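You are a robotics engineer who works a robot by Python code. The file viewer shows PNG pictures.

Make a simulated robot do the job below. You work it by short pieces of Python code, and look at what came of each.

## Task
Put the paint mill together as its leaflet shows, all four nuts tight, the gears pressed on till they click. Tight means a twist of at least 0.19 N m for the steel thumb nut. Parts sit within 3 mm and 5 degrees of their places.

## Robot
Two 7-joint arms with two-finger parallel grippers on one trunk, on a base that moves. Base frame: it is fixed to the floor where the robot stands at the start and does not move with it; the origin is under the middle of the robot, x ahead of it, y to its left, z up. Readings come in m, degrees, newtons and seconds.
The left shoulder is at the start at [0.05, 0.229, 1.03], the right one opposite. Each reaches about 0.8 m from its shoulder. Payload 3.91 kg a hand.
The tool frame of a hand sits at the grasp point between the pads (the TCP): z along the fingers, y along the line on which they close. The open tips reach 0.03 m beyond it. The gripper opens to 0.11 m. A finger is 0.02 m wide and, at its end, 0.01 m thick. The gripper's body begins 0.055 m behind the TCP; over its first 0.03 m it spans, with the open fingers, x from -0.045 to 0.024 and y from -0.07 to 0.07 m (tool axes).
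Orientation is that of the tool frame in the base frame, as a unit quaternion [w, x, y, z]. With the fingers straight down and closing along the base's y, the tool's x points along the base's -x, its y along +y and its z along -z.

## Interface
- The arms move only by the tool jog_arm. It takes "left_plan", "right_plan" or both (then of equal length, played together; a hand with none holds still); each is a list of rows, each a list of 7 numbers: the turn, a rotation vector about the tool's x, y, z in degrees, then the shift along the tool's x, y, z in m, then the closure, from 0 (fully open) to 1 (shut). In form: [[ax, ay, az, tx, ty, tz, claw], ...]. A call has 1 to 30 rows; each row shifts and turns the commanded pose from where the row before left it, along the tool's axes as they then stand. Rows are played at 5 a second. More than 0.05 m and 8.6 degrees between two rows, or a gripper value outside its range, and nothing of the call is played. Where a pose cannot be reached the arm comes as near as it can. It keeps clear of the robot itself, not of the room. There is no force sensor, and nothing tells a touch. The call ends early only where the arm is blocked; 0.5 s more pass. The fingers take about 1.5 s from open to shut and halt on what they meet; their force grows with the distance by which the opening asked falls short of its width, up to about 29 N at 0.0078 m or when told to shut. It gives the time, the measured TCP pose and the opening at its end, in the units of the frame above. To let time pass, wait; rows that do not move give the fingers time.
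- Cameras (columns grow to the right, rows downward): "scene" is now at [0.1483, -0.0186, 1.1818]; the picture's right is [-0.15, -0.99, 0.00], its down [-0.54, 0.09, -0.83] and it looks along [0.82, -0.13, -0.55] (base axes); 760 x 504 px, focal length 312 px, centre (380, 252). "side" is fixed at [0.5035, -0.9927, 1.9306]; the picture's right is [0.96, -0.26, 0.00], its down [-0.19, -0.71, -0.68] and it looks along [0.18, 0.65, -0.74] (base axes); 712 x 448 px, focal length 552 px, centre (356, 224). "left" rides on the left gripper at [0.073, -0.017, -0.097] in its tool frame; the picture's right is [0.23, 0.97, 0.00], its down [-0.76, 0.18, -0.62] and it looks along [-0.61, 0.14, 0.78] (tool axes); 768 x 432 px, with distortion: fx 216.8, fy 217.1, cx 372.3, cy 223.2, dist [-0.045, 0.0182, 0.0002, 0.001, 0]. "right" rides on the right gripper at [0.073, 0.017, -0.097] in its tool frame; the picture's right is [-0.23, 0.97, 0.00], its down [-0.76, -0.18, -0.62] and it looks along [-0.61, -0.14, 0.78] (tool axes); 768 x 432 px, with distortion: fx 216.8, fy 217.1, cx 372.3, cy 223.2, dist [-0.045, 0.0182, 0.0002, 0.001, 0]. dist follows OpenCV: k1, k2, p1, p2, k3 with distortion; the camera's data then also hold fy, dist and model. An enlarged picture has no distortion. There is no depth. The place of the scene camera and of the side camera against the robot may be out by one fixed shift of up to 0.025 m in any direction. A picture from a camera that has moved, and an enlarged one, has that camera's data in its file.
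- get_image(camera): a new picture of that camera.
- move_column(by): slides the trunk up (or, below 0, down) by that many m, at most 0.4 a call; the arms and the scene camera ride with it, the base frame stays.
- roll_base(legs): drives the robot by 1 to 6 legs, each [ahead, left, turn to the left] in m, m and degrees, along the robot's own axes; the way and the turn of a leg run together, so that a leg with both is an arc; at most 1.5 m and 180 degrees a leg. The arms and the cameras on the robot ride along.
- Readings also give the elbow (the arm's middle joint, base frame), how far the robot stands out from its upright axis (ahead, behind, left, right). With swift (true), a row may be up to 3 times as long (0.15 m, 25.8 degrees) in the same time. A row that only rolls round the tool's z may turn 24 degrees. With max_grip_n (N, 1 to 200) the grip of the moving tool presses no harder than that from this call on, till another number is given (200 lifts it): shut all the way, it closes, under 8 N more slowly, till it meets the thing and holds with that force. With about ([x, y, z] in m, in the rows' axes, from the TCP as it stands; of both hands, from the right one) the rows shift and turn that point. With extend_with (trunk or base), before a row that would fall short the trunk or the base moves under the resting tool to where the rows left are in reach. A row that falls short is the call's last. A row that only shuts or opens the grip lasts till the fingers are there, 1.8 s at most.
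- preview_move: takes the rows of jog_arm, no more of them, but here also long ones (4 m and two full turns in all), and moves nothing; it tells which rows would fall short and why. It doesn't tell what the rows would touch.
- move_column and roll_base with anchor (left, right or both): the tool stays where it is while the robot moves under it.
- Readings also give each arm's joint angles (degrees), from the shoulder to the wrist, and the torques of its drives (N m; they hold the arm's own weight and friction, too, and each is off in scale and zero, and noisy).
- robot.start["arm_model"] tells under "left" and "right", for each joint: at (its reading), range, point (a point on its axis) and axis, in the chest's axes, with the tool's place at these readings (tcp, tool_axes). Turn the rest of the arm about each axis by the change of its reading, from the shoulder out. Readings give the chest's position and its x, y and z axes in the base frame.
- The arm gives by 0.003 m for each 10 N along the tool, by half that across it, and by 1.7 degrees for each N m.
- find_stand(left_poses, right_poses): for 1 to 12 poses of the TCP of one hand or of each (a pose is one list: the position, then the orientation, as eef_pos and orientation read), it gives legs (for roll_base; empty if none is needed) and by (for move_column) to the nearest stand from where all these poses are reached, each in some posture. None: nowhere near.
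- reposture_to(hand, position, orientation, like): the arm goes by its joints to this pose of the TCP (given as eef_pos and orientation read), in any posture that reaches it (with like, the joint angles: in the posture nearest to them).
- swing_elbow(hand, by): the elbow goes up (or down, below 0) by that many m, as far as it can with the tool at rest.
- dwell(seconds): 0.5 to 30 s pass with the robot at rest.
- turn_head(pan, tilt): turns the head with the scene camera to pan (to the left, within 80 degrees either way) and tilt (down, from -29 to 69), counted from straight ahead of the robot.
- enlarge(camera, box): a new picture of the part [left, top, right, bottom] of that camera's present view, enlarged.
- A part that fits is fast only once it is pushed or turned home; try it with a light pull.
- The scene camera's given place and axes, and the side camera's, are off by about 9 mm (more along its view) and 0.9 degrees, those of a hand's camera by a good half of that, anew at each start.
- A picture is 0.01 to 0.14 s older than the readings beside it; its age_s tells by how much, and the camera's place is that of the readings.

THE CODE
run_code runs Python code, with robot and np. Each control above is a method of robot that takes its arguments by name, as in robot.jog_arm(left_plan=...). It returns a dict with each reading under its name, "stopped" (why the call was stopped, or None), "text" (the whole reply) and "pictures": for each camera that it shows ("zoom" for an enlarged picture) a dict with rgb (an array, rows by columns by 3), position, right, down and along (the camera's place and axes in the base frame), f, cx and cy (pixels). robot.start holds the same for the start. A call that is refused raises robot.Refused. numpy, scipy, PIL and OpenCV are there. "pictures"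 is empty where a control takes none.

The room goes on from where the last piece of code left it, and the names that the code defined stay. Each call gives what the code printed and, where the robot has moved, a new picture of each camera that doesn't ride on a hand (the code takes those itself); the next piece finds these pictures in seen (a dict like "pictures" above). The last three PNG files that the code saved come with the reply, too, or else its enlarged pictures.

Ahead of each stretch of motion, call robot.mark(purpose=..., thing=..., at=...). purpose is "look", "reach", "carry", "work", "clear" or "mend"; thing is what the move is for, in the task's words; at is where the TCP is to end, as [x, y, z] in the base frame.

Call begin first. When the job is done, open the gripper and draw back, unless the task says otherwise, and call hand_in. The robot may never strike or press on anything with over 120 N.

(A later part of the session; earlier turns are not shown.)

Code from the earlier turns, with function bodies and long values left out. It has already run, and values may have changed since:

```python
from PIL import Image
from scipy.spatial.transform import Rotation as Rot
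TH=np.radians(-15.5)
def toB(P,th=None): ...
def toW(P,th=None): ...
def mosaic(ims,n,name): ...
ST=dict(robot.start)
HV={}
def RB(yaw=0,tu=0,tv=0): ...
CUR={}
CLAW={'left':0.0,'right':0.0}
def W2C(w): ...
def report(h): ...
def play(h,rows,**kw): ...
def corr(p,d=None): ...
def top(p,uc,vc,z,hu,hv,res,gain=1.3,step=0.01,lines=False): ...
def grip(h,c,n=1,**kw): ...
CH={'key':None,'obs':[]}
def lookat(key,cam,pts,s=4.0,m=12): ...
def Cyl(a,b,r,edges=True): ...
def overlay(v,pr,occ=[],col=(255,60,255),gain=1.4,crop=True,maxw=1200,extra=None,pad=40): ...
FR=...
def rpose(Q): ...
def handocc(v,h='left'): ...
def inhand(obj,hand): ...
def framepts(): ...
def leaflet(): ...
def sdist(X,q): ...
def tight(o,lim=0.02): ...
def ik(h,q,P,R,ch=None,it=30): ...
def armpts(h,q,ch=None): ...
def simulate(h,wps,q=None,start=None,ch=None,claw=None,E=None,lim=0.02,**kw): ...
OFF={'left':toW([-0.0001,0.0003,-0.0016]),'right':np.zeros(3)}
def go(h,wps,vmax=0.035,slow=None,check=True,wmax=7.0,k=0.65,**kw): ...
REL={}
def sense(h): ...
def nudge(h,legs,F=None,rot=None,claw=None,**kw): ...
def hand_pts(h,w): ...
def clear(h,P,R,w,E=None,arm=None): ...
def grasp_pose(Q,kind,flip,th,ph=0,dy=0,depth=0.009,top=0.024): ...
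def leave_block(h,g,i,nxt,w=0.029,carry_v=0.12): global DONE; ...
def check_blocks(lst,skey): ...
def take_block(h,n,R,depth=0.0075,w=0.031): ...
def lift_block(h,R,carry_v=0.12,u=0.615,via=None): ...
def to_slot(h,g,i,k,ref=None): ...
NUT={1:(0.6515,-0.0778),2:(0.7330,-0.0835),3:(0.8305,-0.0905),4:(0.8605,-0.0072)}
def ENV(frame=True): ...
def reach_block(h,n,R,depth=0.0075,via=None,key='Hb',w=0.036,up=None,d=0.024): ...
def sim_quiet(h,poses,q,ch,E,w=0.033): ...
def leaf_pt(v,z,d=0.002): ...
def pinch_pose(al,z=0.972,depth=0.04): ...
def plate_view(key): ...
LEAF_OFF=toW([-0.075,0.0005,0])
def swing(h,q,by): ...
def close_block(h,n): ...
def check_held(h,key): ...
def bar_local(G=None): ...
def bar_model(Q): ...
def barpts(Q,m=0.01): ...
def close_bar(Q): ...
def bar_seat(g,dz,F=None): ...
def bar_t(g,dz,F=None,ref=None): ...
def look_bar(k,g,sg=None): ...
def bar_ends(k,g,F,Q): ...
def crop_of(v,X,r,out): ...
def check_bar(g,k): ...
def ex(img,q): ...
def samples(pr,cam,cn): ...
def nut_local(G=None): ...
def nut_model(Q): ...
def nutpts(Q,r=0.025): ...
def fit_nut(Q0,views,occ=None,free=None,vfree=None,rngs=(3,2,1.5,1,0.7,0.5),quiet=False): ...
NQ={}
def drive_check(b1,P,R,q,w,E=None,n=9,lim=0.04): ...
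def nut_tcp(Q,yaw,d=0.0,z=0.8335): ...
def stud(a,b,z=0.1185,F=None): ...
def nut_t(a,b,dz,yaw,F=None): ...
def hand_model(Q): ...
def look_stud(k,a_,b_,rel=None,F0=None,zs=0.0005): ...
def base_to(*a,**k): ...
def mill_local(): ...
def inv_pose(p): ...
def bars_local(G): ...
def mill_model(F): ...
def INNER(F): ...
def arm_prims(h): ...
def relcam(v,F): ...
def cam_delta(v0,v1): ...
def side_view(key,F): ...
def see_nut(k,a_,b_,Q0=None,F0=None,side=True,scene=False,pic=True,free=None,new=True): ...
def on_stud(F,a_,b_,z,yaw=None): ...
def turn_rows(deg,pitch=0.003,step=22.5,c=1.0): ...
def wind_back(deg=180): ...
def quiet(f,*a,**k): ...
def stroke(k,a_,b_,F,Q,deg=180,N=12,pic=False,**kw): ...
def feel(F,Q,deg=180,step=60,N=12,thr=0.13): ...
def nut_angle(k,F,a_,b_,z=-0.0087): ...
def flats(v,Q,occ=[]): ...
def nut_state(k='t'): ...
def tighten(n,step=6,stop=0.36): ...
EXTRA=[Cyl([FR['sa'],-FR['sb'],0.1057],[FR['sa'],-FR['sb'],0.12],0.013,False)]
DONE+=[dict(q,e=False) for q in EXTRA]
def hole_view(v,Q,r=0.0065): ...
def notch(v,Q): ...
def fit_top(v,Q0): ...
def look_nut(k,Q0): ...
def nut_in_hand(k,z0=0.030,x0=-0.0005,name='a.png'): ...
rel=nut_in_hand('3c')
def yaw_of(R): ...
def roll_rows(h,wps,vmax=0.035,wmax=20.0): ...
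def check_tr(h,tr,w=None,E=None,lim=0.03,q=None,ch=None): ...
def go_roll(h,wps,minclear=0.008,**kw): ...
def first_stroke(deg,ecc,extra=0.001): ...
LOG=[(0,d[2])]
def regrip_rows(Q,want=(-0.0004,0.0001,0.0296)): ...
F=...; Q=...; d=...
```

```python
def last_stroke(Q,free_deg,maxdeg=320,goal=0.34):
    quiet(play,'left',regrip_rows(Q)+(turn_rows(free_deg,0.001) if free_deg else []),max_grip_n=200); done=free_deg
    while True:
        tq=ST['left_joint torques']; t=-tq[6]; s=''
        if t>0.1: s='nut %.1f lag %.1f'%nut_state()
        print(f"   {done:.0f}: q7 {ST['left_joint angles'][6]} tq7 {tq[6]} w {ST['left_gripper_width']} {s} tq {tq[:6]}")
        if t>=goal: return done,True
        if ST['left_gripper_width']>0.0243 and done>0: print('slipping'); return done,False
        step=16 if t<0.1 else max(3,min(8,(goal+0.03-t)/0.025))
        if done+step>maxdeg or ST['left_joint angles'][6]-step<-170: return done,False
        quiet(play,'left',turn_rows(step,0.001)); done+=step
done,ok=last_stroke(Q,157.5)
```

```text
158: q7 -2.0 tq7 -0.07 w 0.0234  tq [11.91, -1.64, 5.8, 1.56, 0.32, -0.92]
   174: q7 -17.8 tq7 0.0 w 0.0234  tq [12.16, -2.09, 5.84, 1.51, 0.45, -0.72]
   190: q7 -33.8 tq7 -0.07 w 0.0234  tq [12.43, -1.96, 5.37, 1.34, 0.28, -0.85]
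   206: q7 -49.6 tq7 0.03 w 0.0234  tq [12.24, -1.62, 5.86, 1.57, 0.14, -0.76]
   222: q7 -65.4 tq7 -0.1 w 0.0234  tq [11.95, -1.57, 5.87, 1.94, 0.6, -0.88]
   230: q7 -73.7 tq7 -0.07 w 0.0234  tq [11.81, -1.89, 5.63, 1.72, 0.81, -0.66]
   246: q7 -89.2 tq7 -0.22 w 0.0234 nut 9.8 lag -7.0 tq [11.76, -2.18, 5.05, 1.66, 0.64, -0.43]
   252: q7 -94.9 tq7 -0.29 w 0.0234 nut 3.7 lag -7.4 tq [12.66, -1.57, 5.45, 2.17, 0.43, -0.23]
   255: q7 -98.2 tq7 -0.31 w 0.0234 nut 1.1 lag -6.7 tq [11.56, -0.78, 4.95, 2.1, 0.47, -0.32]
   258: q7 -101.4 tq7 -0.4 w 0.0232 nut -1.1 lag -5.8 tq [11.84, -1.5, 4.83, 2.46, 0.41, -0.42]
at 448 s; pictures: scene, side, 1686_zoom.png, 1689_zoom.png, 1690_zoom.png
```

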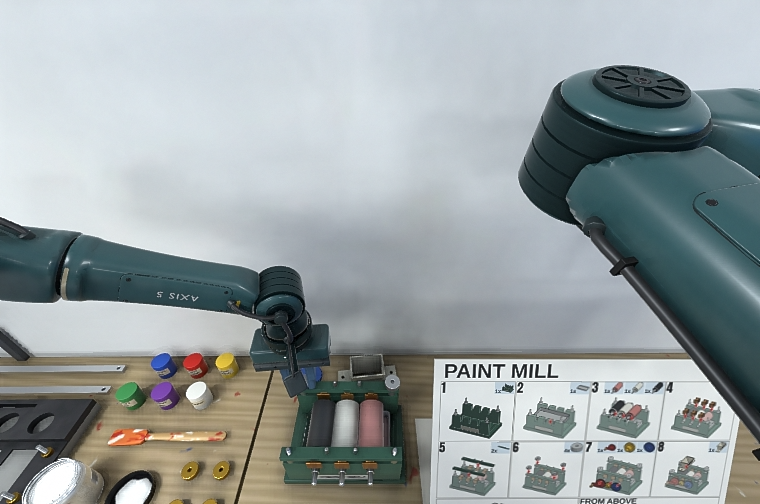

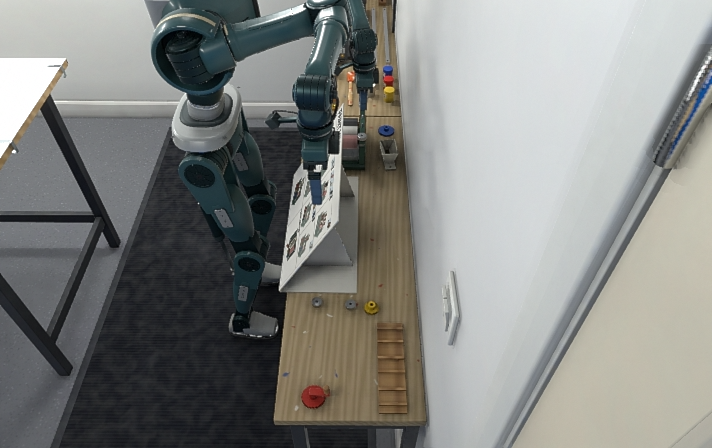

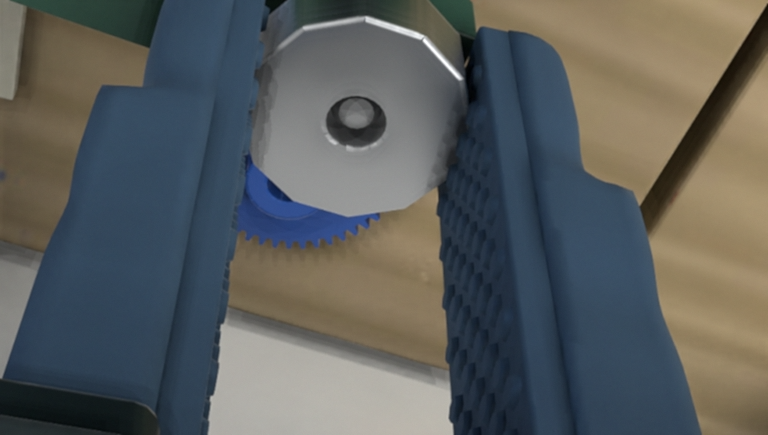

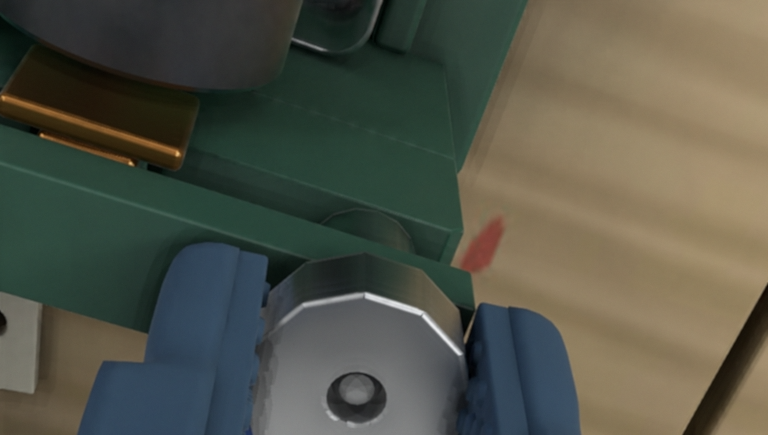

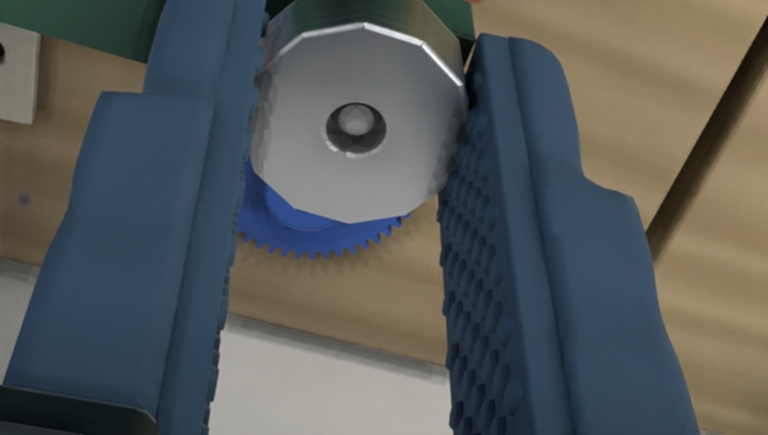

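```python
EXTRA.append(Cyl([FR['sa'],FR['sb'],0.1057],[FR['sa'],FR['sb'],0.12],0.013,False)); DONE.append(EXTRA[-1])
print(LEAF_OFF, toB(LEAF_OFF))
P0,R0=CUR['left']
wa=[(P0+toW([0,0,0.02]),R0,None,0.012),(toW([0.745,0.58,1.0]),RB(2),W2C(0.06))]
wb=[(toW([0.62,0.60,1.0]),RB(0),W2C(0.10))]
q=simulate('left',wa+wb,claw=W2C(0.034),lim=0.03)
P2,ch=drive_check((0.27,0.03),wb[-1][0],RB(0),q,0.10,n=15)
u_c=0.6282+0.5676*0.05-0.075-0.01   # TCP where the tips touch the board at z 0.85
q=simulate('left',[(toW([u_c-0.015,0.168,0.88]),RB(0),None)],q=q,start=(P2,RB(0)),ch=ch,claw=W2C(0.10),lim=0.05)
L0=LEAF_OFF.copy(); LEAF_OFF=np.zeros(3)
q=simulate('left',[(toW([u_c+0.073,0.168,0.88]),RB(0),None)],q=q,start=(toW([u_c-0.015,0.168,0.88]),RB(0)),ch=ch,claw=W2C(0.10),lim=0.03)
for yaw,dd in((9,0.0),(9,-0.02),(54,0.0),(99,0)):
    Pg,Rg=nut_tcp(NQ[2],yaw,dd); w_=0.034+2*abs(dd); print(yaw,dd,toB(Pg))
    simulate('left',[(toW([0.615,0.12,0.89]),RB(0),None),(toW([0.62,-0.09,0.90]),RB(yaw),W2C(w_)),(Pg+toW([-0.03,-0.005,0.045]),Rg,None),(Pg+[0,0,0.028],Rg,None),(Pg,Rg,None)],q=q,start=(toW([u_c+0.073,0.168,0.88])-toW([0.005,0,0]),RB(0)),ch=ch,claw=W2C(0.10),lim=0.03)
LEAF_OFF=L0
```

```text
[-0.0721  0.0205  0.    ] [-0.075   0.0005  0.    ]
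sim rows 9 q [  97.   41. -120.  137. -105.   69.  -82.] elb [0.638 0.878 1.303] ikerr 0.0 limit margin 7 {'fing-frame': 3}
drive ends [0.5495 0.1656 1.    ] {'fing-leaflet': 39}
sim rows 5 q [  81.   35. -128.  122. -123.   60.  -81.] elb [0.579 0.421 1.231] ikerr 0.0 limit margin 9 {'fing-leaflet': 13, 'body-leaflet': 31}
sim rows 4 q [  84.   32. -125.  106. -108.   56.  -98.] elb [0.59  0.406 1.245] ikerr 0.0 limit margin 20 {'fing-leaflet': 2, 'body-leaflet': 20}
9 0.0 [ 0.7315 -0.0832  0.8335]
sim rows 13 q [  65.  -18. -111.   36.  -94.   64. -111.] elb [0.579 0.139 1.157] ikerr 0.0 limit margin 5 {'body-leaflet': -3, 'wrist-leaflet': 1, 'fing-nuts': 4, 'fing-table': 5, 'fing-leaflet': 9, 'fore-leaflet': 10}
9 -0.02 [ 0.7347 -0.1029  0.8335]
sim rows 13 q [  58.  -23.  -90.   23. -114.   69. -118.] elb [0.555 0.115 1.136] ikerr 17.7 limit margin 0 {'body-leaflet': 4, 'fing-nuts': 4, 'fing-table': 5, 'fing-leaflet': 9, 'wrist-leaflet': 18, 'fore-leaflet': 21}
54 0.0 [ 0.7317 -0.0834  0.8335]
sim rows 15 q [  64.  -18. -107.   36.  -98.   65.  -66.] elb [0.577 0.141 1.152] ikerr 0.0 limit margin 5 {'body-leaflet': -2, 'wrist-leaflet': 1, 'fing-nuts': 4, 'fing-table': 5, 'fore-leaflet': 10, 'fing-leaflet': 13}
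99 0 [ 0.732  -0.0835  0.8335]
sim rows 21 q [  63.  -18. -103.   36. -102.   67.  -22.] elb [0.575 0.142 1.146] ikerr 0.0 limit margin 5 {'body-leaflet': -3, 'wrist-leaflet': 1, 'fing-nuts': 4, 'fing-table': 5, 'fing-leaflet': 10, 'fore-leaflet': 10}
at 448 s; pictures: none, as the robot has not moved
```

```python
x,y,h=ST['robot x, y, heading']; b0=toB([x,y,0]); dCH=toB(CH['P'])-b0; print(dCH)
def ch_at(u,v,dz=0): return toW(np.array([u,v,0])+dCH+[0,0,dz]),Rot.from_euler('z',TH).as_matrix()
qs=np.array([81,35,-128,122,-123,60,-81.])
for (bu,bv,dz) in[(0.26,-0.08,0),(0.26,-0.04,-0.06),(0.26,-0.10,-0.06),(0.28,-0.12,0)]:
    ch=ch_at(bu,bv,dz); print('== base',bu,bv,dz); LEAF_OFF=L0
    Ps=toW([u_c-0.015,0.168,0.88]); q=ik('left',qs,Ps,RB(0),ch,it=80)[0]; print(q.round(0),tight(clear('left',Ps,RB(0),0.1,ENV(),armpts('left',q,ch)),0.05))
    LEAF_OFF=np.zeros(3)
    for yaw,dd in((-36,-0.02),(9,-0.025)):
        Pg,Rg=nut_tcp(NQ[2],yaw,dd); w_=0.034+2*abs(dd)
        simulate('left',[(toW([0.61,0.12,0.89]),RB(0),None),(toW([0.62,-0.10,0.89]),RB(yaw),W2C(w_)),(Pg+toW([-0.025,-0.005,0.04]),Rg,None),(Pg+[0,0,0.025],Rg,None),(Pg,Rg,None)],q=q,start=(toW([u_c+0.068,0.168,0.88]),RB(0)),ch=ch,claw=W2C(0.10),lim=0.03)
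LEAF_OFF=L0
```

```text
[-0.001  -0.0023  1.2827]
== base 0.26 -0.08 0
[  89.   54. -137.  123. -122.   52. -100.] {'fing-leaflet': 13, 'body-leaflet': 31}
sim rows 13 q [  74.   -1. -120.   62.  -91.   57. -149.] elb [0.604 0.124 1.189] ikerr 0.0 limit margin 14 {'body-leaflet': 1, 'fing-nuts': 4, 'fing-table': 5, 'fing-leaflet': 12, 'wrist-leaflet': 19, 'fore-leaflet': 26}
sim rows 14 q [  71.   -3. -115.   55.  -93.   60. -108.] elb [0.598 0.113 1.175] ikerr 0.0 limit margin 13 {'fing-nuts': 4, 'fing-table': 5, 'fing-leaflet': 9, 'body-leaflet': 10, 'fore-leaflet': 22, 'wrist-leaflet': 23}
== base 0.26 -0.04 -0.06
[  95.   52. -132.  131. -114.   60.  -96.] {'fing-leaflet': 13, 'body-leaflet': 31}
sim rows 13 q [  80.   -4. -116.   64.  -89.   63. -146.] elb [0.61  0.146 1.159] ikerr 0.0 limit margin 19 {'body-leaflet': 1, 'fing-nuts': 4, 'fing-table': 5, 'fing-leaflet': 12, 'wrist-leaflet': 19, 'fore-leaflet': 23}
sim rows 14 q [  77.   -7. -113.   57.  -89.   65. -105.] elb [0.606 0.133 1.148] ikerr 0.0 limit margin 16 {'fing-nuts': 4, 'fing-table': 5, 'fing-leaflet': 9, 'body-leaflet': 10, 'fore-leaflet': 18, 'wrist-leaflet': 23}
== base 0.26 -0.1 -0.06
[ 100.   64. -138.  130. -114.   58. -109.] {'fing-leaflet': 13, 'body-leaflet': 31}
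sim rows 13 q [  83.    5. -119.   75.  -89.   59. -145.] elb [0.616 0.138 1.176] ikerr 0.0 limit margin 14 {'body-leaflet': 1, 'fing-nuts': 4, 'fing-table': 5, 'fing-leaflet': 12, 'wrist-leaflet': 19, 'fore-leaflet': 24}
sim rows 14 q [  81.    4. -116.   69.  -89.   62. -104.] elb [0.614 0.129 1.164] ikerr 0.0 limit margin 14 {'fing-nuts': 4, 'fing-table': 5, 'fing-leaflet': 9, 'body-leaflet': 10, 'fore-leaflet': 18, 'wrist-leaflet': 23}
== base 0.28 -0.12 0
[  92.   63. -142.  125. -124.   50. -106.] {'fing-leaflet': 13, 'body-leaflet': 31}
sim rows 13 q [  77.    6. -124.   74.  -94.   53. -143.] elb [0.629 0.123 1.204] ikerr 0.0 limit margin 9 {'body-leaflet': 1, 'fing-nuts': 4, 'fing-table': 5, 'fing-leaflet': 12, 'wrist-leaflet': 19, 'fore-leaflet': 25}
sim rows 14 q [  74.    6. -118.   68.  -96.   57. -103.] elb [0.624 0.119 1.187] ikerr 0.0 limit margin 9 {'fing-nuts': 4, 'fing-table': 5, 'fing-leaflet': 9, 'body-leaflet': 10, 'fore-leaflet': 19, 'wrist-leaflet': 23}
at 448 s; pictures: none, as the robot has not moved
```

```python
robot.mark(purpose='clear',thing='steel thumb nut',at=[float(x) for x in toW([0.638,0.655,0.99])])
quiet(grip,'left',W2C(0.035)); OFF['left']=np.zeros(3); P0,R0=CUR['left']
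wa=[(P0+toW([0,0,0.02]),R0,None,0.012),(toW([0.72,0.605,0.99]),RB(2),W2C(0.06)),(toW([0.638,0.655,0.99]),RB(0),W2C(0.10))]
q=simulate('left',wa,lim=0.03); drive_check((0.26,-0.06),wa[-1][0],RB(0),q,0.10,n=21)
go('left',wa)
lookat('Sback','scene',[toW([u_,v_,z_]) for u_ in(0.80,0.89) for v_ in(0.39,0.64) for z_ in(0.8,0.87)],6,m=3)
lookat('Sfull','scene',framepts(),6,m=4); lookat('Dback','side',[toW([u_,v_,z_]) for u_ in(0.74,0.89) for v_ in(0.39,0.64) for z_ in(0.8,0.92)],6,m=3)
mosaic([Image.fromarray(HV['Sback']['rgb']),Image.fromarray(HV['Dback']['rgb'])],2,'a.png')
```

```text
sim rows 8 q [  98.   53. -124.  135. -107.   67.  -96.] elb [0.592 0.927 1.3  ] ikerr 0.0 limit margin 9 {'fing-frame': 4}
drive ends [0.5575 0.1306 0.99  ] {'fing-leaflet': 25}
left B [0.6375 0.6544 0.989 ] yaw 0.01 tu 0.08 tv -0.19 w 0.1001 q [99.1, 52.7, -124.8, 135.1, -106.1, 66.7, -95.5] elb [0.593 0.924 1.302] t 450.3
   tq [8.2, -1.8, 3.71, 1.29, 0.22, 0.14, -0.06]
   rows 8 err mm [-0.55 -0.63 -1.04] deg [-0.03  0.2   0.01]
at 450 s; pictures: scene, side, a.png
```

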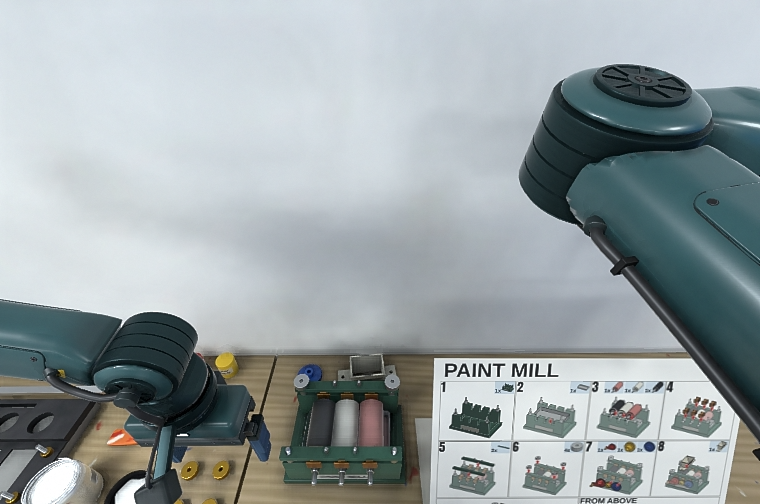

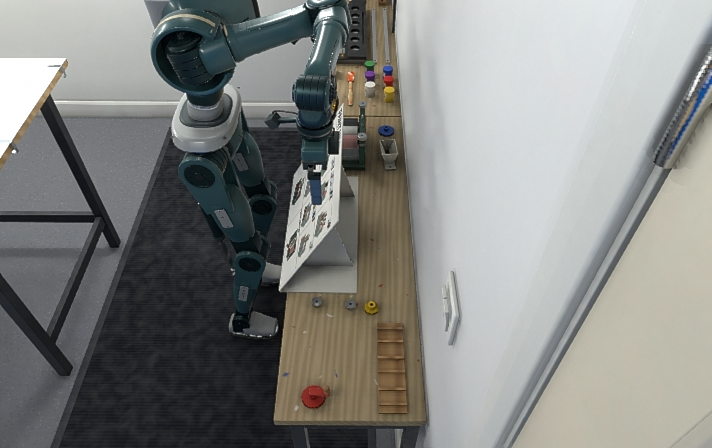

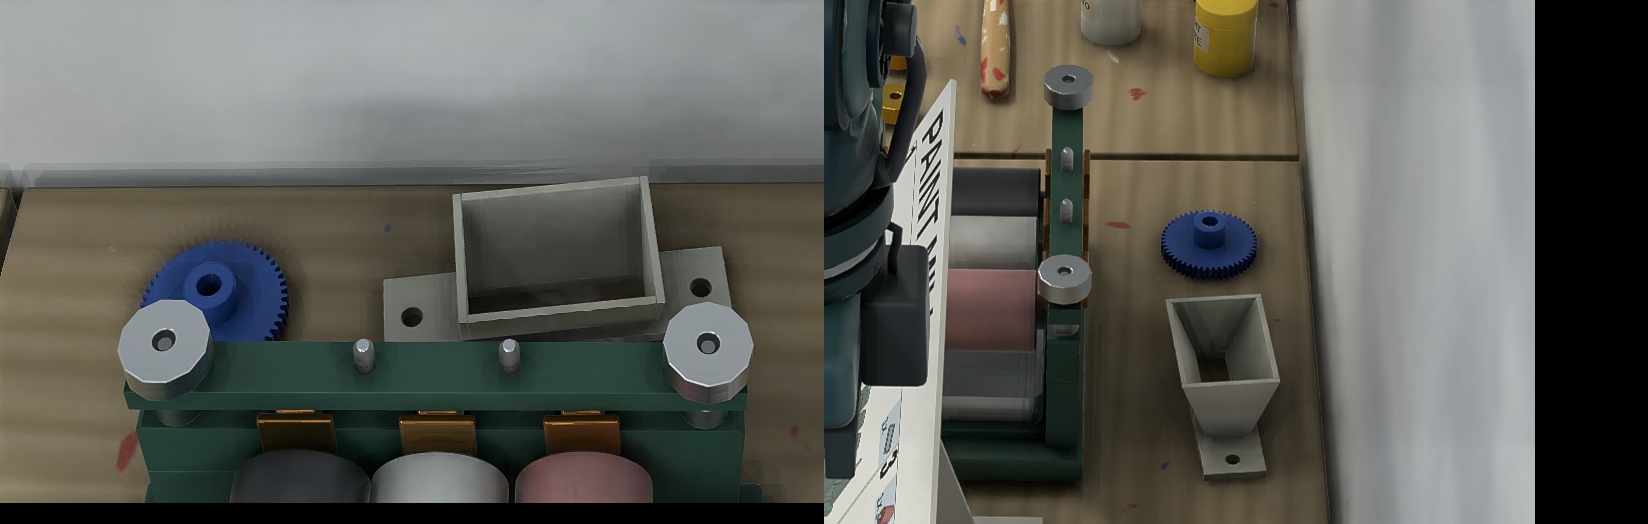

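```python
Ps=toW([u_c-0.012,0.168,0.88])
robot.mark(purpose='reach',thing='leaflet',at=[float(x) for x in Ps])
base_to(0.26,-0.06); sense('left'); report('left')
simulate('left',[(Ps,RB(0),None)],lim=0.04)
go('left',[(Ps+toW([-0.004,-0.005,0.035]),RB(0),None),(Ps,RB(0),None,0.018)])
im=plate_view('side_e'); im.save('b.png')
lookat('Hl','left',[toW([u_,v_,z_]) for u_ in(0.52,0.62) for v_ in(0.0,0.34) for z_ in(0.8,0.9)],2); v=corr(HV['Hl'])
L=[dict(leaflet()[0],e=True)]
overlay(v,L,handocc(v),maxw=1100,crop=False).save('a.png')
```

```text
base [ 0.2631 -0.046 ] -15.4 t 455.4
left B [0.5591 0.1502 0.9895] yaw 0.88 tu 0.07 tv -0.32 w 0.1001 q [99.0, 52.5, -124.7, 134.9, -105.9, 66.8, -95.5] elb [0.514 0.422 1.299] t 455.4
   tq [8.52, -1.02, 4.14, 1.73, 0.11, 0.02, -0.05]
sim rows 5 q [  84.   49. -131.  123. -122.   56.  -95.] elb [0.523 0.408 1.247] ikerr 0.0 limit margin 10 {'fing-leaflet': 10, 'body-leaflet': 28}
left B [0.5594 0.1694 0.8807] yaw -0.03 tu 0.01 tv 0.12 w 0.1001 q [78.0, 52.1, -123.8, 122.8, -123.6, 59.8, -98.0] elb [0.508 0.416 1.23 ] t 457.5
   tq [8.94, 0.26, 3.54, 2.89, 0.12, -0.05, -0.01]
   rows 6 err mm [-0.22  1.42  0.66] deg [-0.04 -0.12 -0.03]
at 458 s; pictures: scene, side, b.png, a.png
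```

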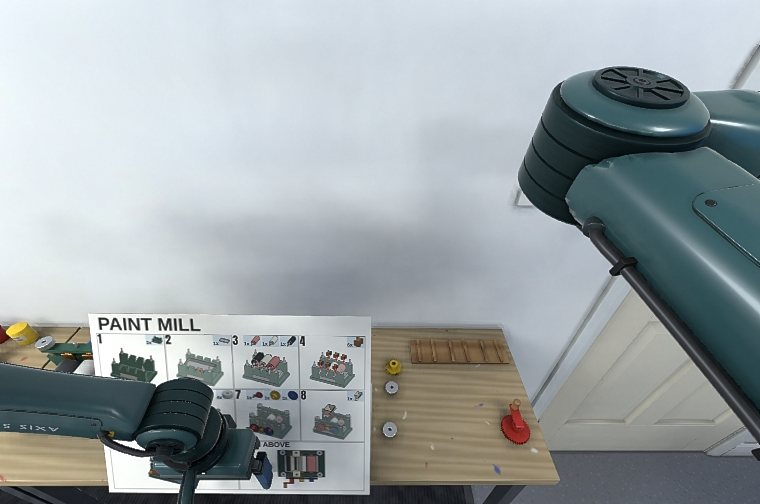

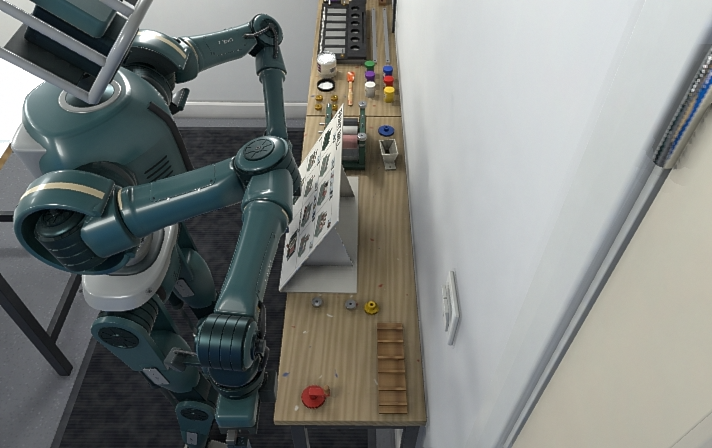

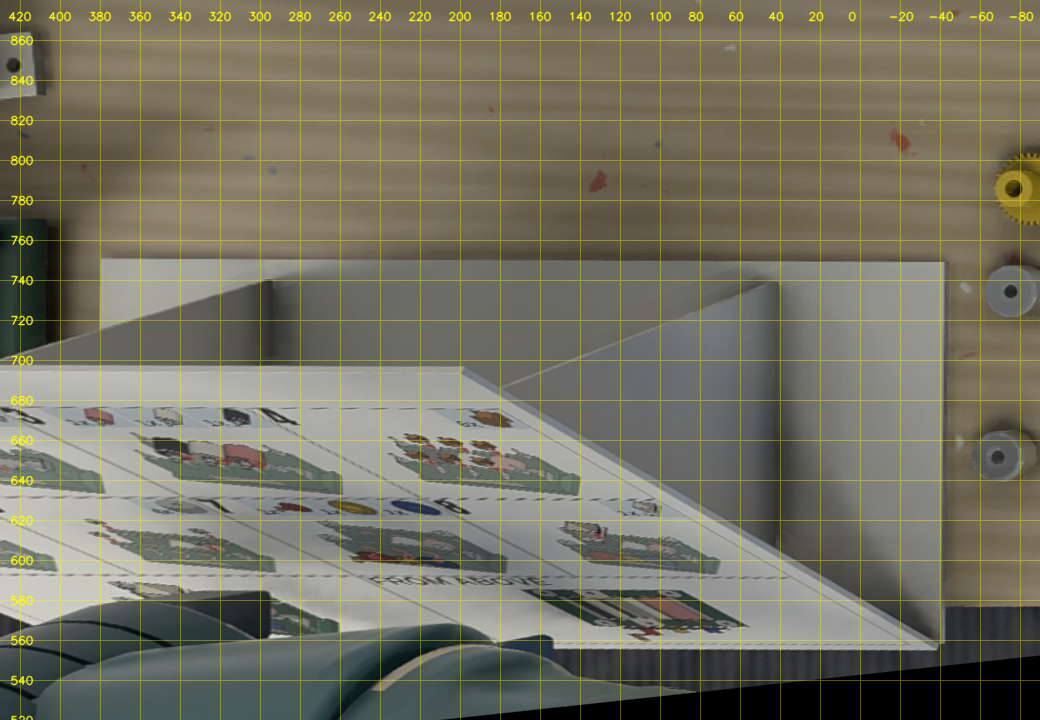

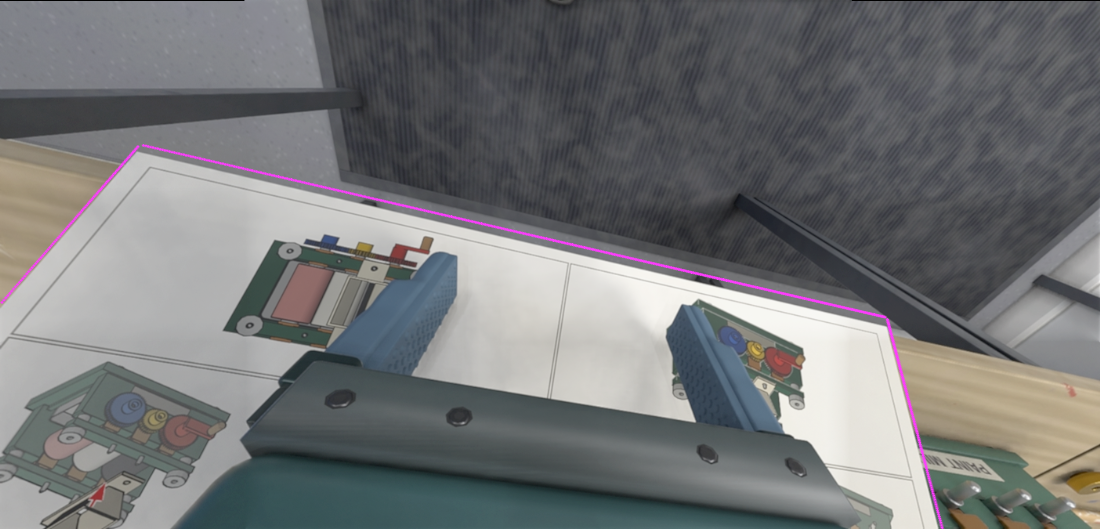

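```python
lookat('Habove','left',[leaf_pt(v_,z_) for v_ in(0.0,0.16) for z_ in(0.805,0.875)],6,m=4)
lookat('Hdone','left',[leaf_pt(v_,z_) for v_ in(0.20,0.36) for z_ in(0.805,0.875)],6,m=4)
lookat('Sabove','scene',[leaf_pt(v_,z_) for v_ in(0.0,0.16) for z_ in(0.805,0.875)],6,m=4)
Pe=toW([u_c+0.0755,0.168,0.88])
robot.mark(purpose='work',thing='leaflet',at=[float(x) for x in Pe])
go('left',[(Pe,RB(0),None)],slow=0.009)
im=plate_view('side_f'); im.save('b.png')
top('side_a',0.70,0.17,0.802,0.18,0.26,0.0005,step=0.02,lines=True).save('c.png')
```

```text
left B [0.6465 0.1679 0.8796] yaw -0.00 tu -0.04 tv 0.05 w 0.1001 q [79.8, 45.5, -119.1, 106.0, -109.5, 57.9, -112.3] elb [0.536 0.391 1.232] t 460.2
   tq [10.68, -0.36, 4.3, 0.83, -0.4, -0.07, -0.02]
   rows 11 err mm [-0.55 -0.06 -0.44] deg [ 0.02 -0.06 -0.  ]
at 460 s; pictures: scene, side, b.png, c.png
```

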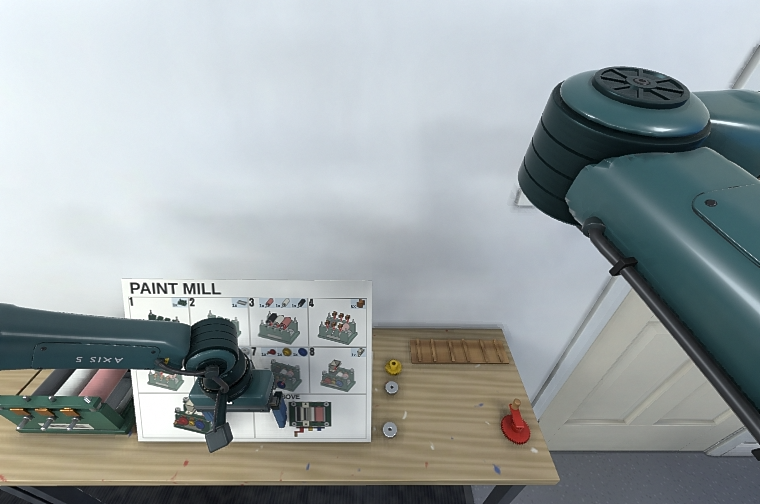

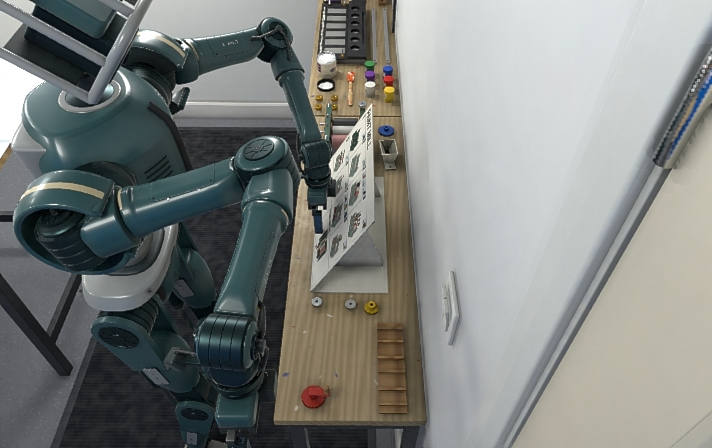

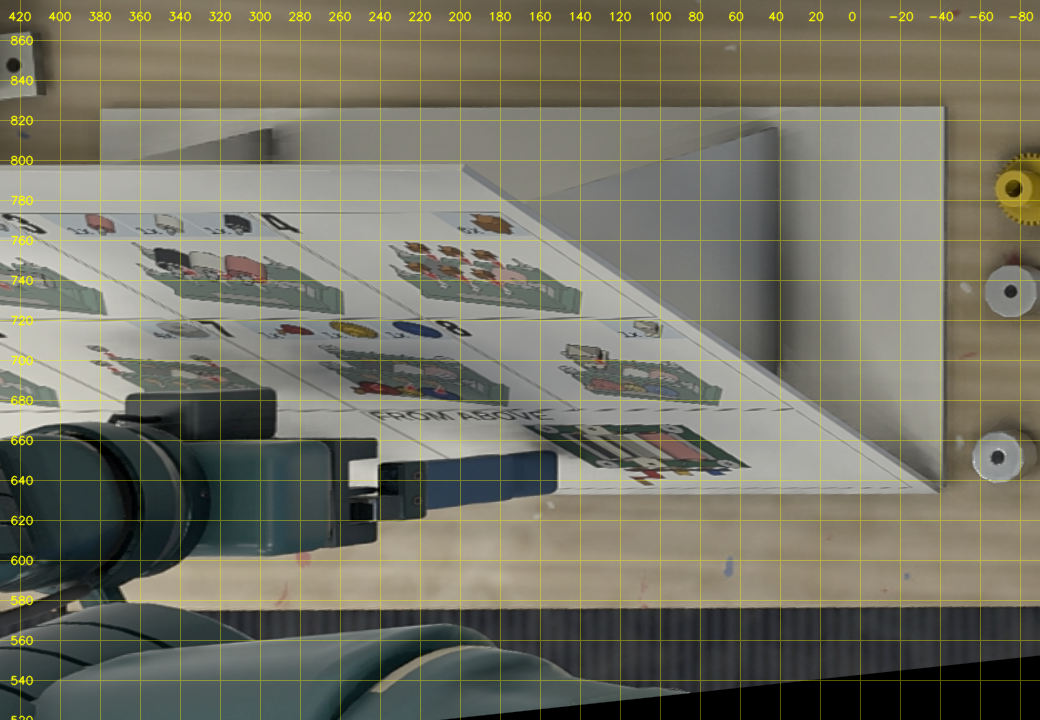

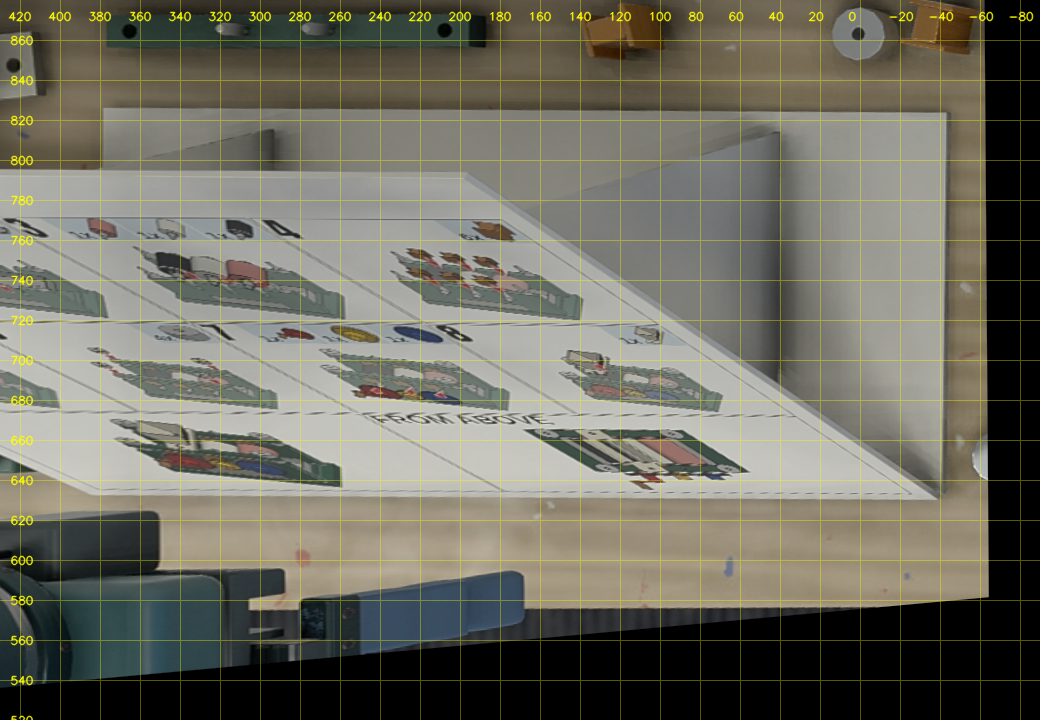

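```python
LEAF_OFF=toW([0.002,0.001,0])
Pg,Rg=nut_tcp(NQ[2],9,-0.025); w_=0.084
wps=[(toW([0.625,0.12,0.885]),RB(0),None),(toW([0.63,-0.085,0.88]),RB(7),W2C(w_)),(Pg+toW([-0.035,-0.007,0.036]),Rg,None),(Pg+toW([0,-0.003,0.026]),Rg,None,0.015)]
simulate('left',wps,lim=0.03)
robot.mark(purpose='reach',thing='steel thumb nut',at=[float(x) for x in Pg])
go('left',wps)
Qn=look_nut('2',NQ[2])
```

```text
sim rows 14 q [  69.   -7. -106.   51. -100.   67. -108.] elb [0.593 0.126 1.169] ikerr 0.0 limit margin 16 {'fing-leaflet': 10, 'body-leaflet': 13, 'fing-nuts': 16}
left B [ 0.7357 -0.1123  0.8595] yaw 8.86 tu 0.19 tv -0.25 w 0.0845 q [68.8, -7.3, -105.6, 51.3, -99.1, 67.3, -108.1] elb [0.593 0.125 1.169] t 463.5
   tq [13.59, -1.69, 3.93, 1.1, -0.01, -0.04, 0.08]
   rows 14 err mm [ 0.27 -1.48 -0.05] deg [-0.11  0.29 -0.14]
u 732.56±0.29  v -83.75±0.23  z 803.76±0.66 | n [195] med mm 0.055
u 732.42±0.29  v -83.85±0.23  z 804.08±0.65 | n [197] med mm 0.048
flats 1.8 notch (-16.1, 0.15) in hand [-1.4 28.8 55.3]
at 463 s; pictures: scene, side, a.png
```

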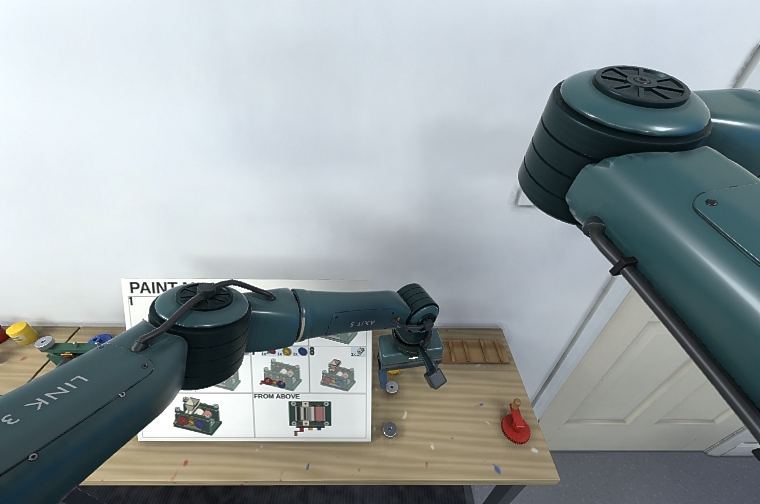

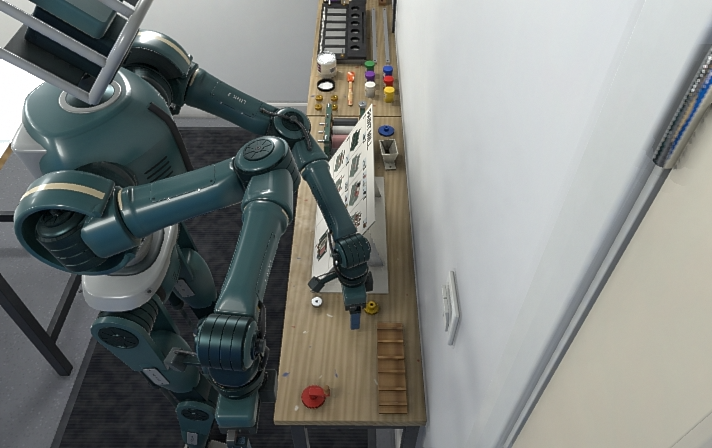

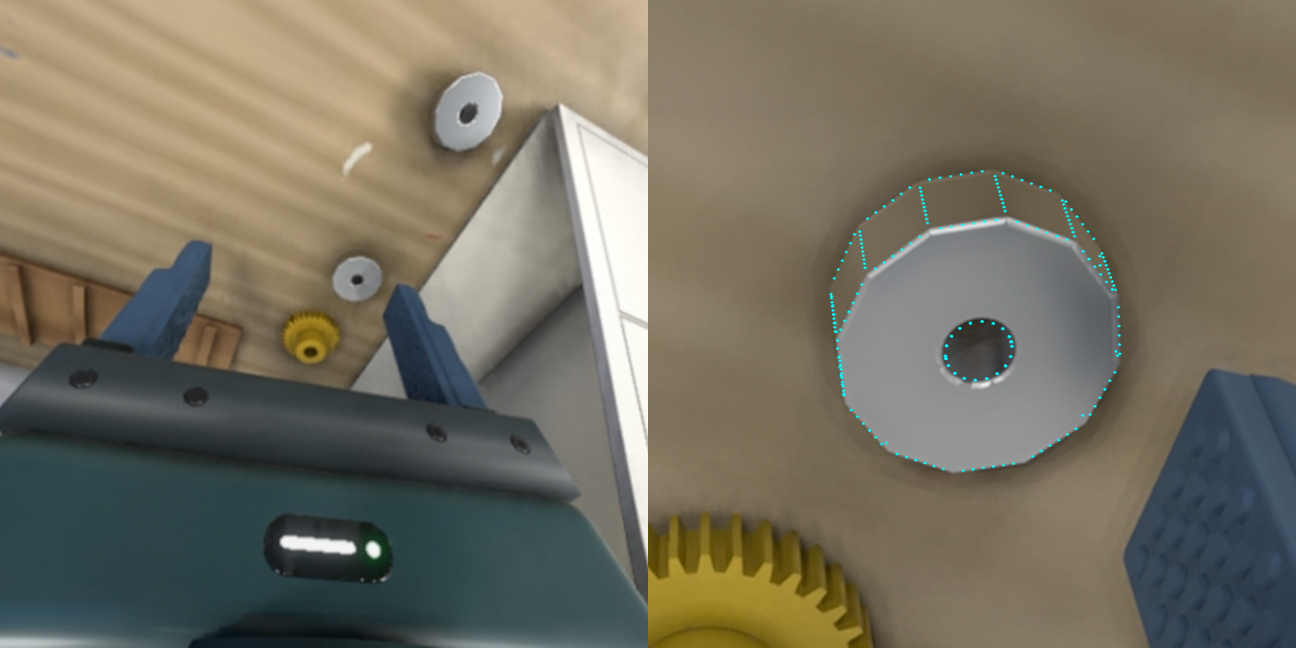

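```python
Pg,Rg=nut_tcp(Qn,9.3,-0.0248,z=0.8033+0.0292)
go('left',[(Pg+[0,0,0.014],Rg,None,0.008),(Pg,Rg,None,0.008)])
Qn=look_nut('2b',Qn)
```

```text
left B [ 0.7368 -0.1088  0.8326] yaw 9.29 tu -0.05 tv 0.11 w 0.0845 q [65.7, -9.1, -106.6, 45.8, -99.9, 64.8, -110.4] elb [0.587 0.115 1.153] t 465.0
   tq [13.11, -2.93, 3.04, 1.07, 0.02, -0.02, 0.02]
   rows 5 err mm [ 0.75 -0.44  0.08] deg [ 0.02 -0.11 -0.01]
u 731.96±0.31  v -84.34±0.24  z 804.17±0.59 | n [192] med mm 0.054
u 731.94±0.31  v -84.36±0.24  z 804.21±0.59 | n [191] med mm 0.059
flats 1.9 notch (-16.4, 0.13) in hand [ 0.89 24.92 28.39]
at 465 s; pictures: scene, side, a.png
```

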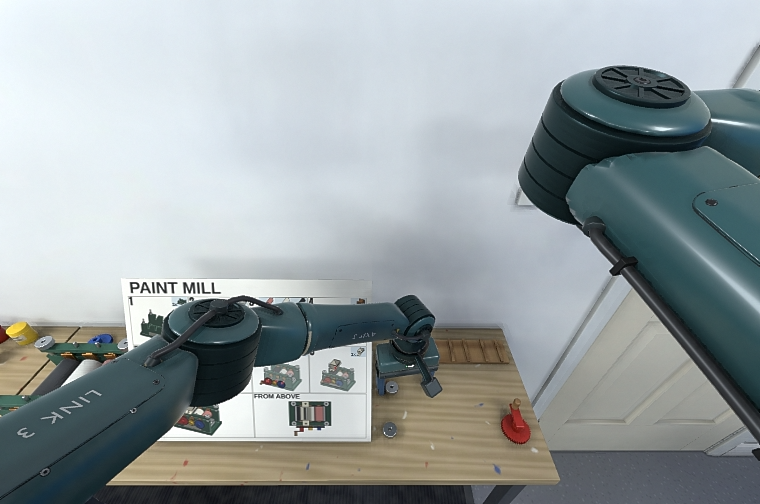

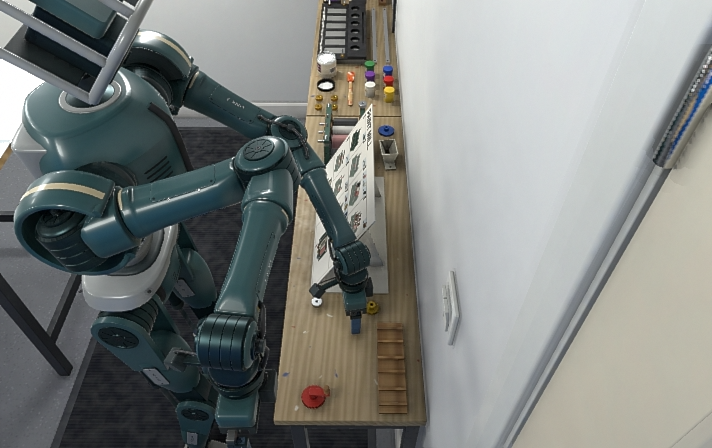

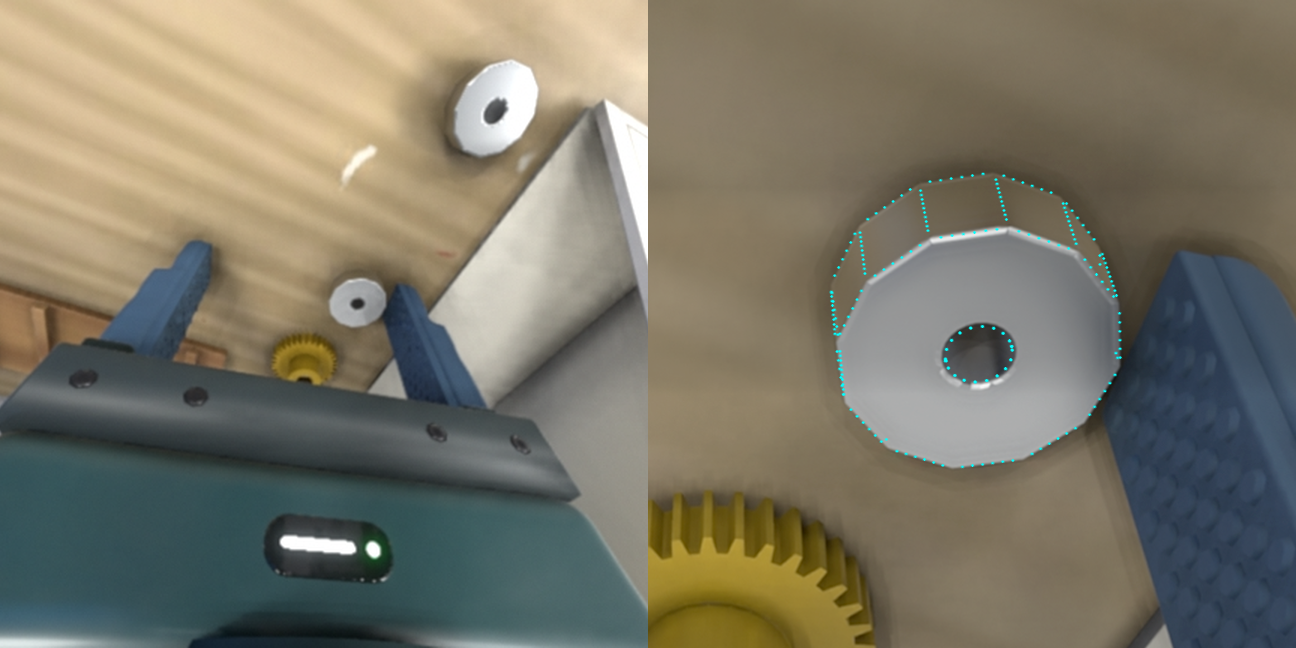

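```python
grip('left',1.0,max_grip_n=14)
rel=nut_in_hand('2c',z0=0.029,x0=0.0005); REL['left']=rel; NUT.pop(2)
P0,R0=CUR['left']
Pl=toW([0.64,-0.02,1.0]); Rl=RB(80)
wl=[(P0+toW([-0.008,-0.003,0.028]),R0,None,0.018),(toW([0.665,-0.10,0.93]),RB(40),None),(Pl,Rl,None)]
q=simulate('left',wl,lim=0.03,wmax=8.2)
P2,ch=drive_check((0.26,0.46),Pl,Rl,q,0.024,n=21)
a=nut_t(-1,1,0.006,262); print(toB(a[0]))
q2=simulate('left',[(toW([0.65,0.555,0.985]),RB(170),None),(a[0]+[0,0,0.006],RB(250),None),(a[0],a[1],None,0.008)],q=q,start=(P2,Rl),ch=ch,lim=0.03,wmax=8.2)
for yaw in np.arange(262,-60,-35):
    P,R=nut_t(-1,1,-0.012,yaw); q2=ik('left',q2,P,R,ch)[0]; print(yaw,q2.round(0),tight(clear('left',P,R,0.034,{k:v for k,v in ENV().items() if k!='frame'},armpts('left',q2,ch)),0.04))
```

```text
left B [ 0.7367 -0.1087  0.8325] yaw 9.29 tu -0.05 tv 0.11 w 0.0239 q [65.7, -9.1, -106.6, 45.8, -99.9, 64.8, -110.3] elb [0.587 0.115 1.153] t 467.7
   tq [13.28, -2.36, 3.31, 1.28, 0.1, 0.1, 0.03]
nut in hand mm [ 0.57 -0.07 28.61] lag -7.8 deg [ 0.  -0.1  7.8]
sim rows 12 q [  82.   21.  -99.  107. -101.   81.  -13.] elb [0.605 0.275 1.239] ikerr 0.0 limit margin 15 {'body-leaflet': 8, 'fing-table': 13, 'fore-leaflet': 27, 'wrist-leaflet': 28}
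drive ends [0.637  0.4861 1.    ] {}
[0.6571 0.5806 0.9566]
sim rows 24 q [  67.   37.  -88.  108. -112.   85.  154.] elb [0.547 0.859 1.181] ikerr 0.0 limit margin 18 {'fing-frame': 14}
262 [  65.   36.  -89.  107. -113.   83.  154.] {}
227 [  68.   36.  -93.  107. -112.   80.  120.] {}
192 [  71.   36.  -97.  107. -110.   78.   86.] {}
157 [  74.   36. -100.  107. -108.   76.   51.] {}
122 [  77.   35. -103.  107. -107.   74.   17.] {}
87 [  79.   35. -106.  107. -105.   71.  -17.] {}
52 [  82.   34. -109.  107. -104.   69.  -52.] {}
17 [  84.   33. -112.  107. -103.   68.  -86.] {}
-18 [  86.   33. -114.  107. -102.   66. -121.] {}
-53 [  88.   32. -117.  107. -101.   64. -156.] {}
at 468 s; pictures: scene, side, a.png
```

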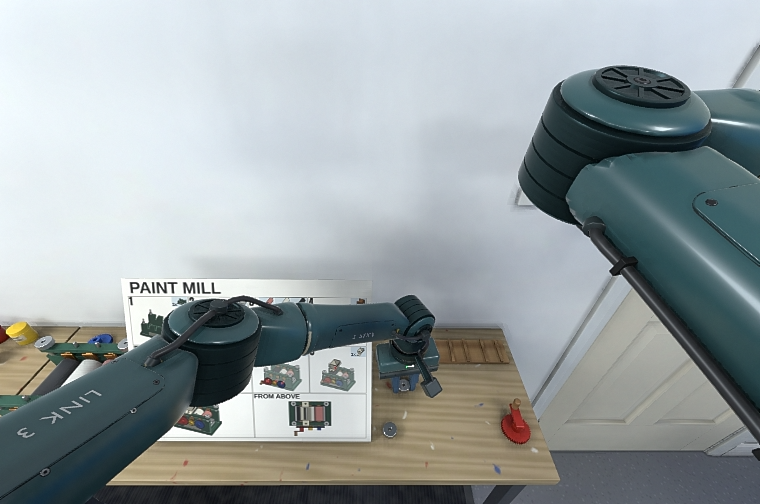

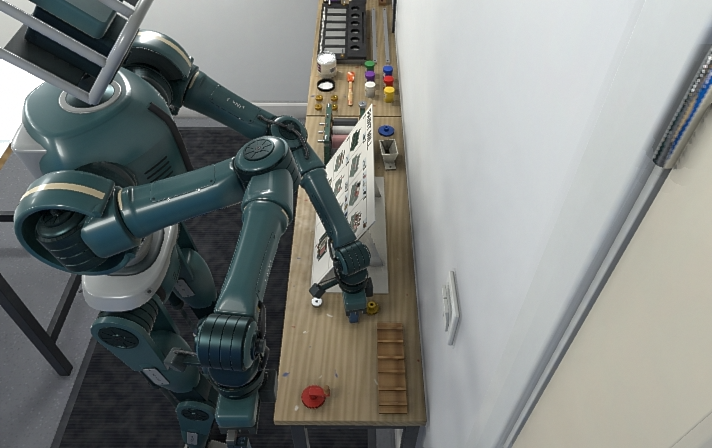

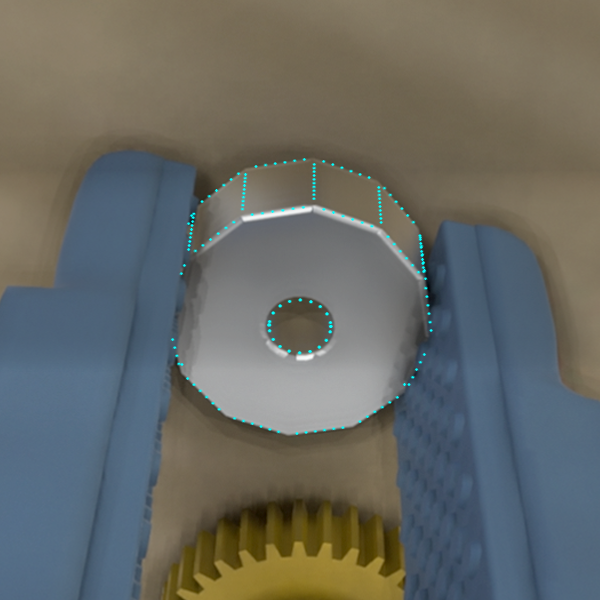

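```python
REL['left']=(np.array([0.0001,0.0002,0.0295]),rel[1]); a=nut_t(-1,1,0.007,262)
robot.mark(purpose='carry',thing='steel thumb nut',at=[float(x) for x in a[0]])
OFF['left']=np.zeros(3); Rl=RB(100)
wl=[(P0+toW([-0.008,-0.008,0.028]),R0,None,0.018),(toW([0.66,-0.115,0.93]),RB(45),None),(Pl,Rl,None)]
simulate('left',wl,lim=0.03,wmax=8.2)
go('left',wl,wmax=8.2)
base_to(0.26,0.46); sense('left'); report('left')
go('left',[(toW([0.65,0.555,0.985]),RB(175),None),(a[0]+[0,0,0.006],RB(250),None),(a[0],a[1],None,0.008)],wmax=8.3)
F,Q,d=see_nut('f1',-1,1,F0=FR,scene=True)
```

```text
sim rows 14 q [  81.   21.  -97.  107. -101.   83.    7.] elb [0.603 0.275 1.232] ikerr 0.0 limit margin 14 {'fing-table': 13, 'body-leaflet': 14, 'fore-leaflet': 29, 'wrist-leaflet': 30}
left B [ 0.6387 -0.0197  1.0008] yaw 99.97 tu -0.23 tv -0.25 w 0.0237 q [81.8, 20.6, -97.9, 106.7, -100.3, 82.3, 7.0] elb [0.604 0.275 1.234] t 471.0
   tq [11.5, -1.23, 5.26, 1.22, -0.02, 0.11, 0.01]
   rows 14 err mm [-1.31  0.31  0.83] deg [ 0.29  0.18 -0.03]
base [0.257  0.4637] -15.5 t 476.0
left B [0.6351 0.4925 0.9998] yaw 99.67 tu -0.35 tv -0.24 w 0.0237 q [81.8, 20.7, -97.9, 106.7, -100.3, 82.3, 6.9] elb [0.603 0.787 1.236] t 476.0
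   tq [12.13, -0.91, 5.66, 0.98, 0.1, 0.11, 0.02]
left B [0.6572 0.5816 0.9581] yaw -97.93 tu 0.17 tv -0.06 w 0.0237 q [68.0, 36.0, -88.4, 108.4, -110.3, 84.8, 155.1] elb [0.553 0.863 1.181] t 480.5
   tq [10.66, -0.55, 5.24, 1.9, -0.05, 0.02, 0.05]
   rows 21 err mm [ 0.31  0.51 -0.38] deg [-0.15  0.1   0.07]
   side sees the frame moved by mm [ 0.13 -0.71]
frame u 708.75 v 502.06 z 799.71 yaw -0.71 | nut from tip [-0.48  1.14 10.86] in hand [ 0.31  0.08 29.05] [-0.  -0.1  4.9] tilt [-0.06 -0.17]
at 481 s; pictures: scene, side, a.png
```

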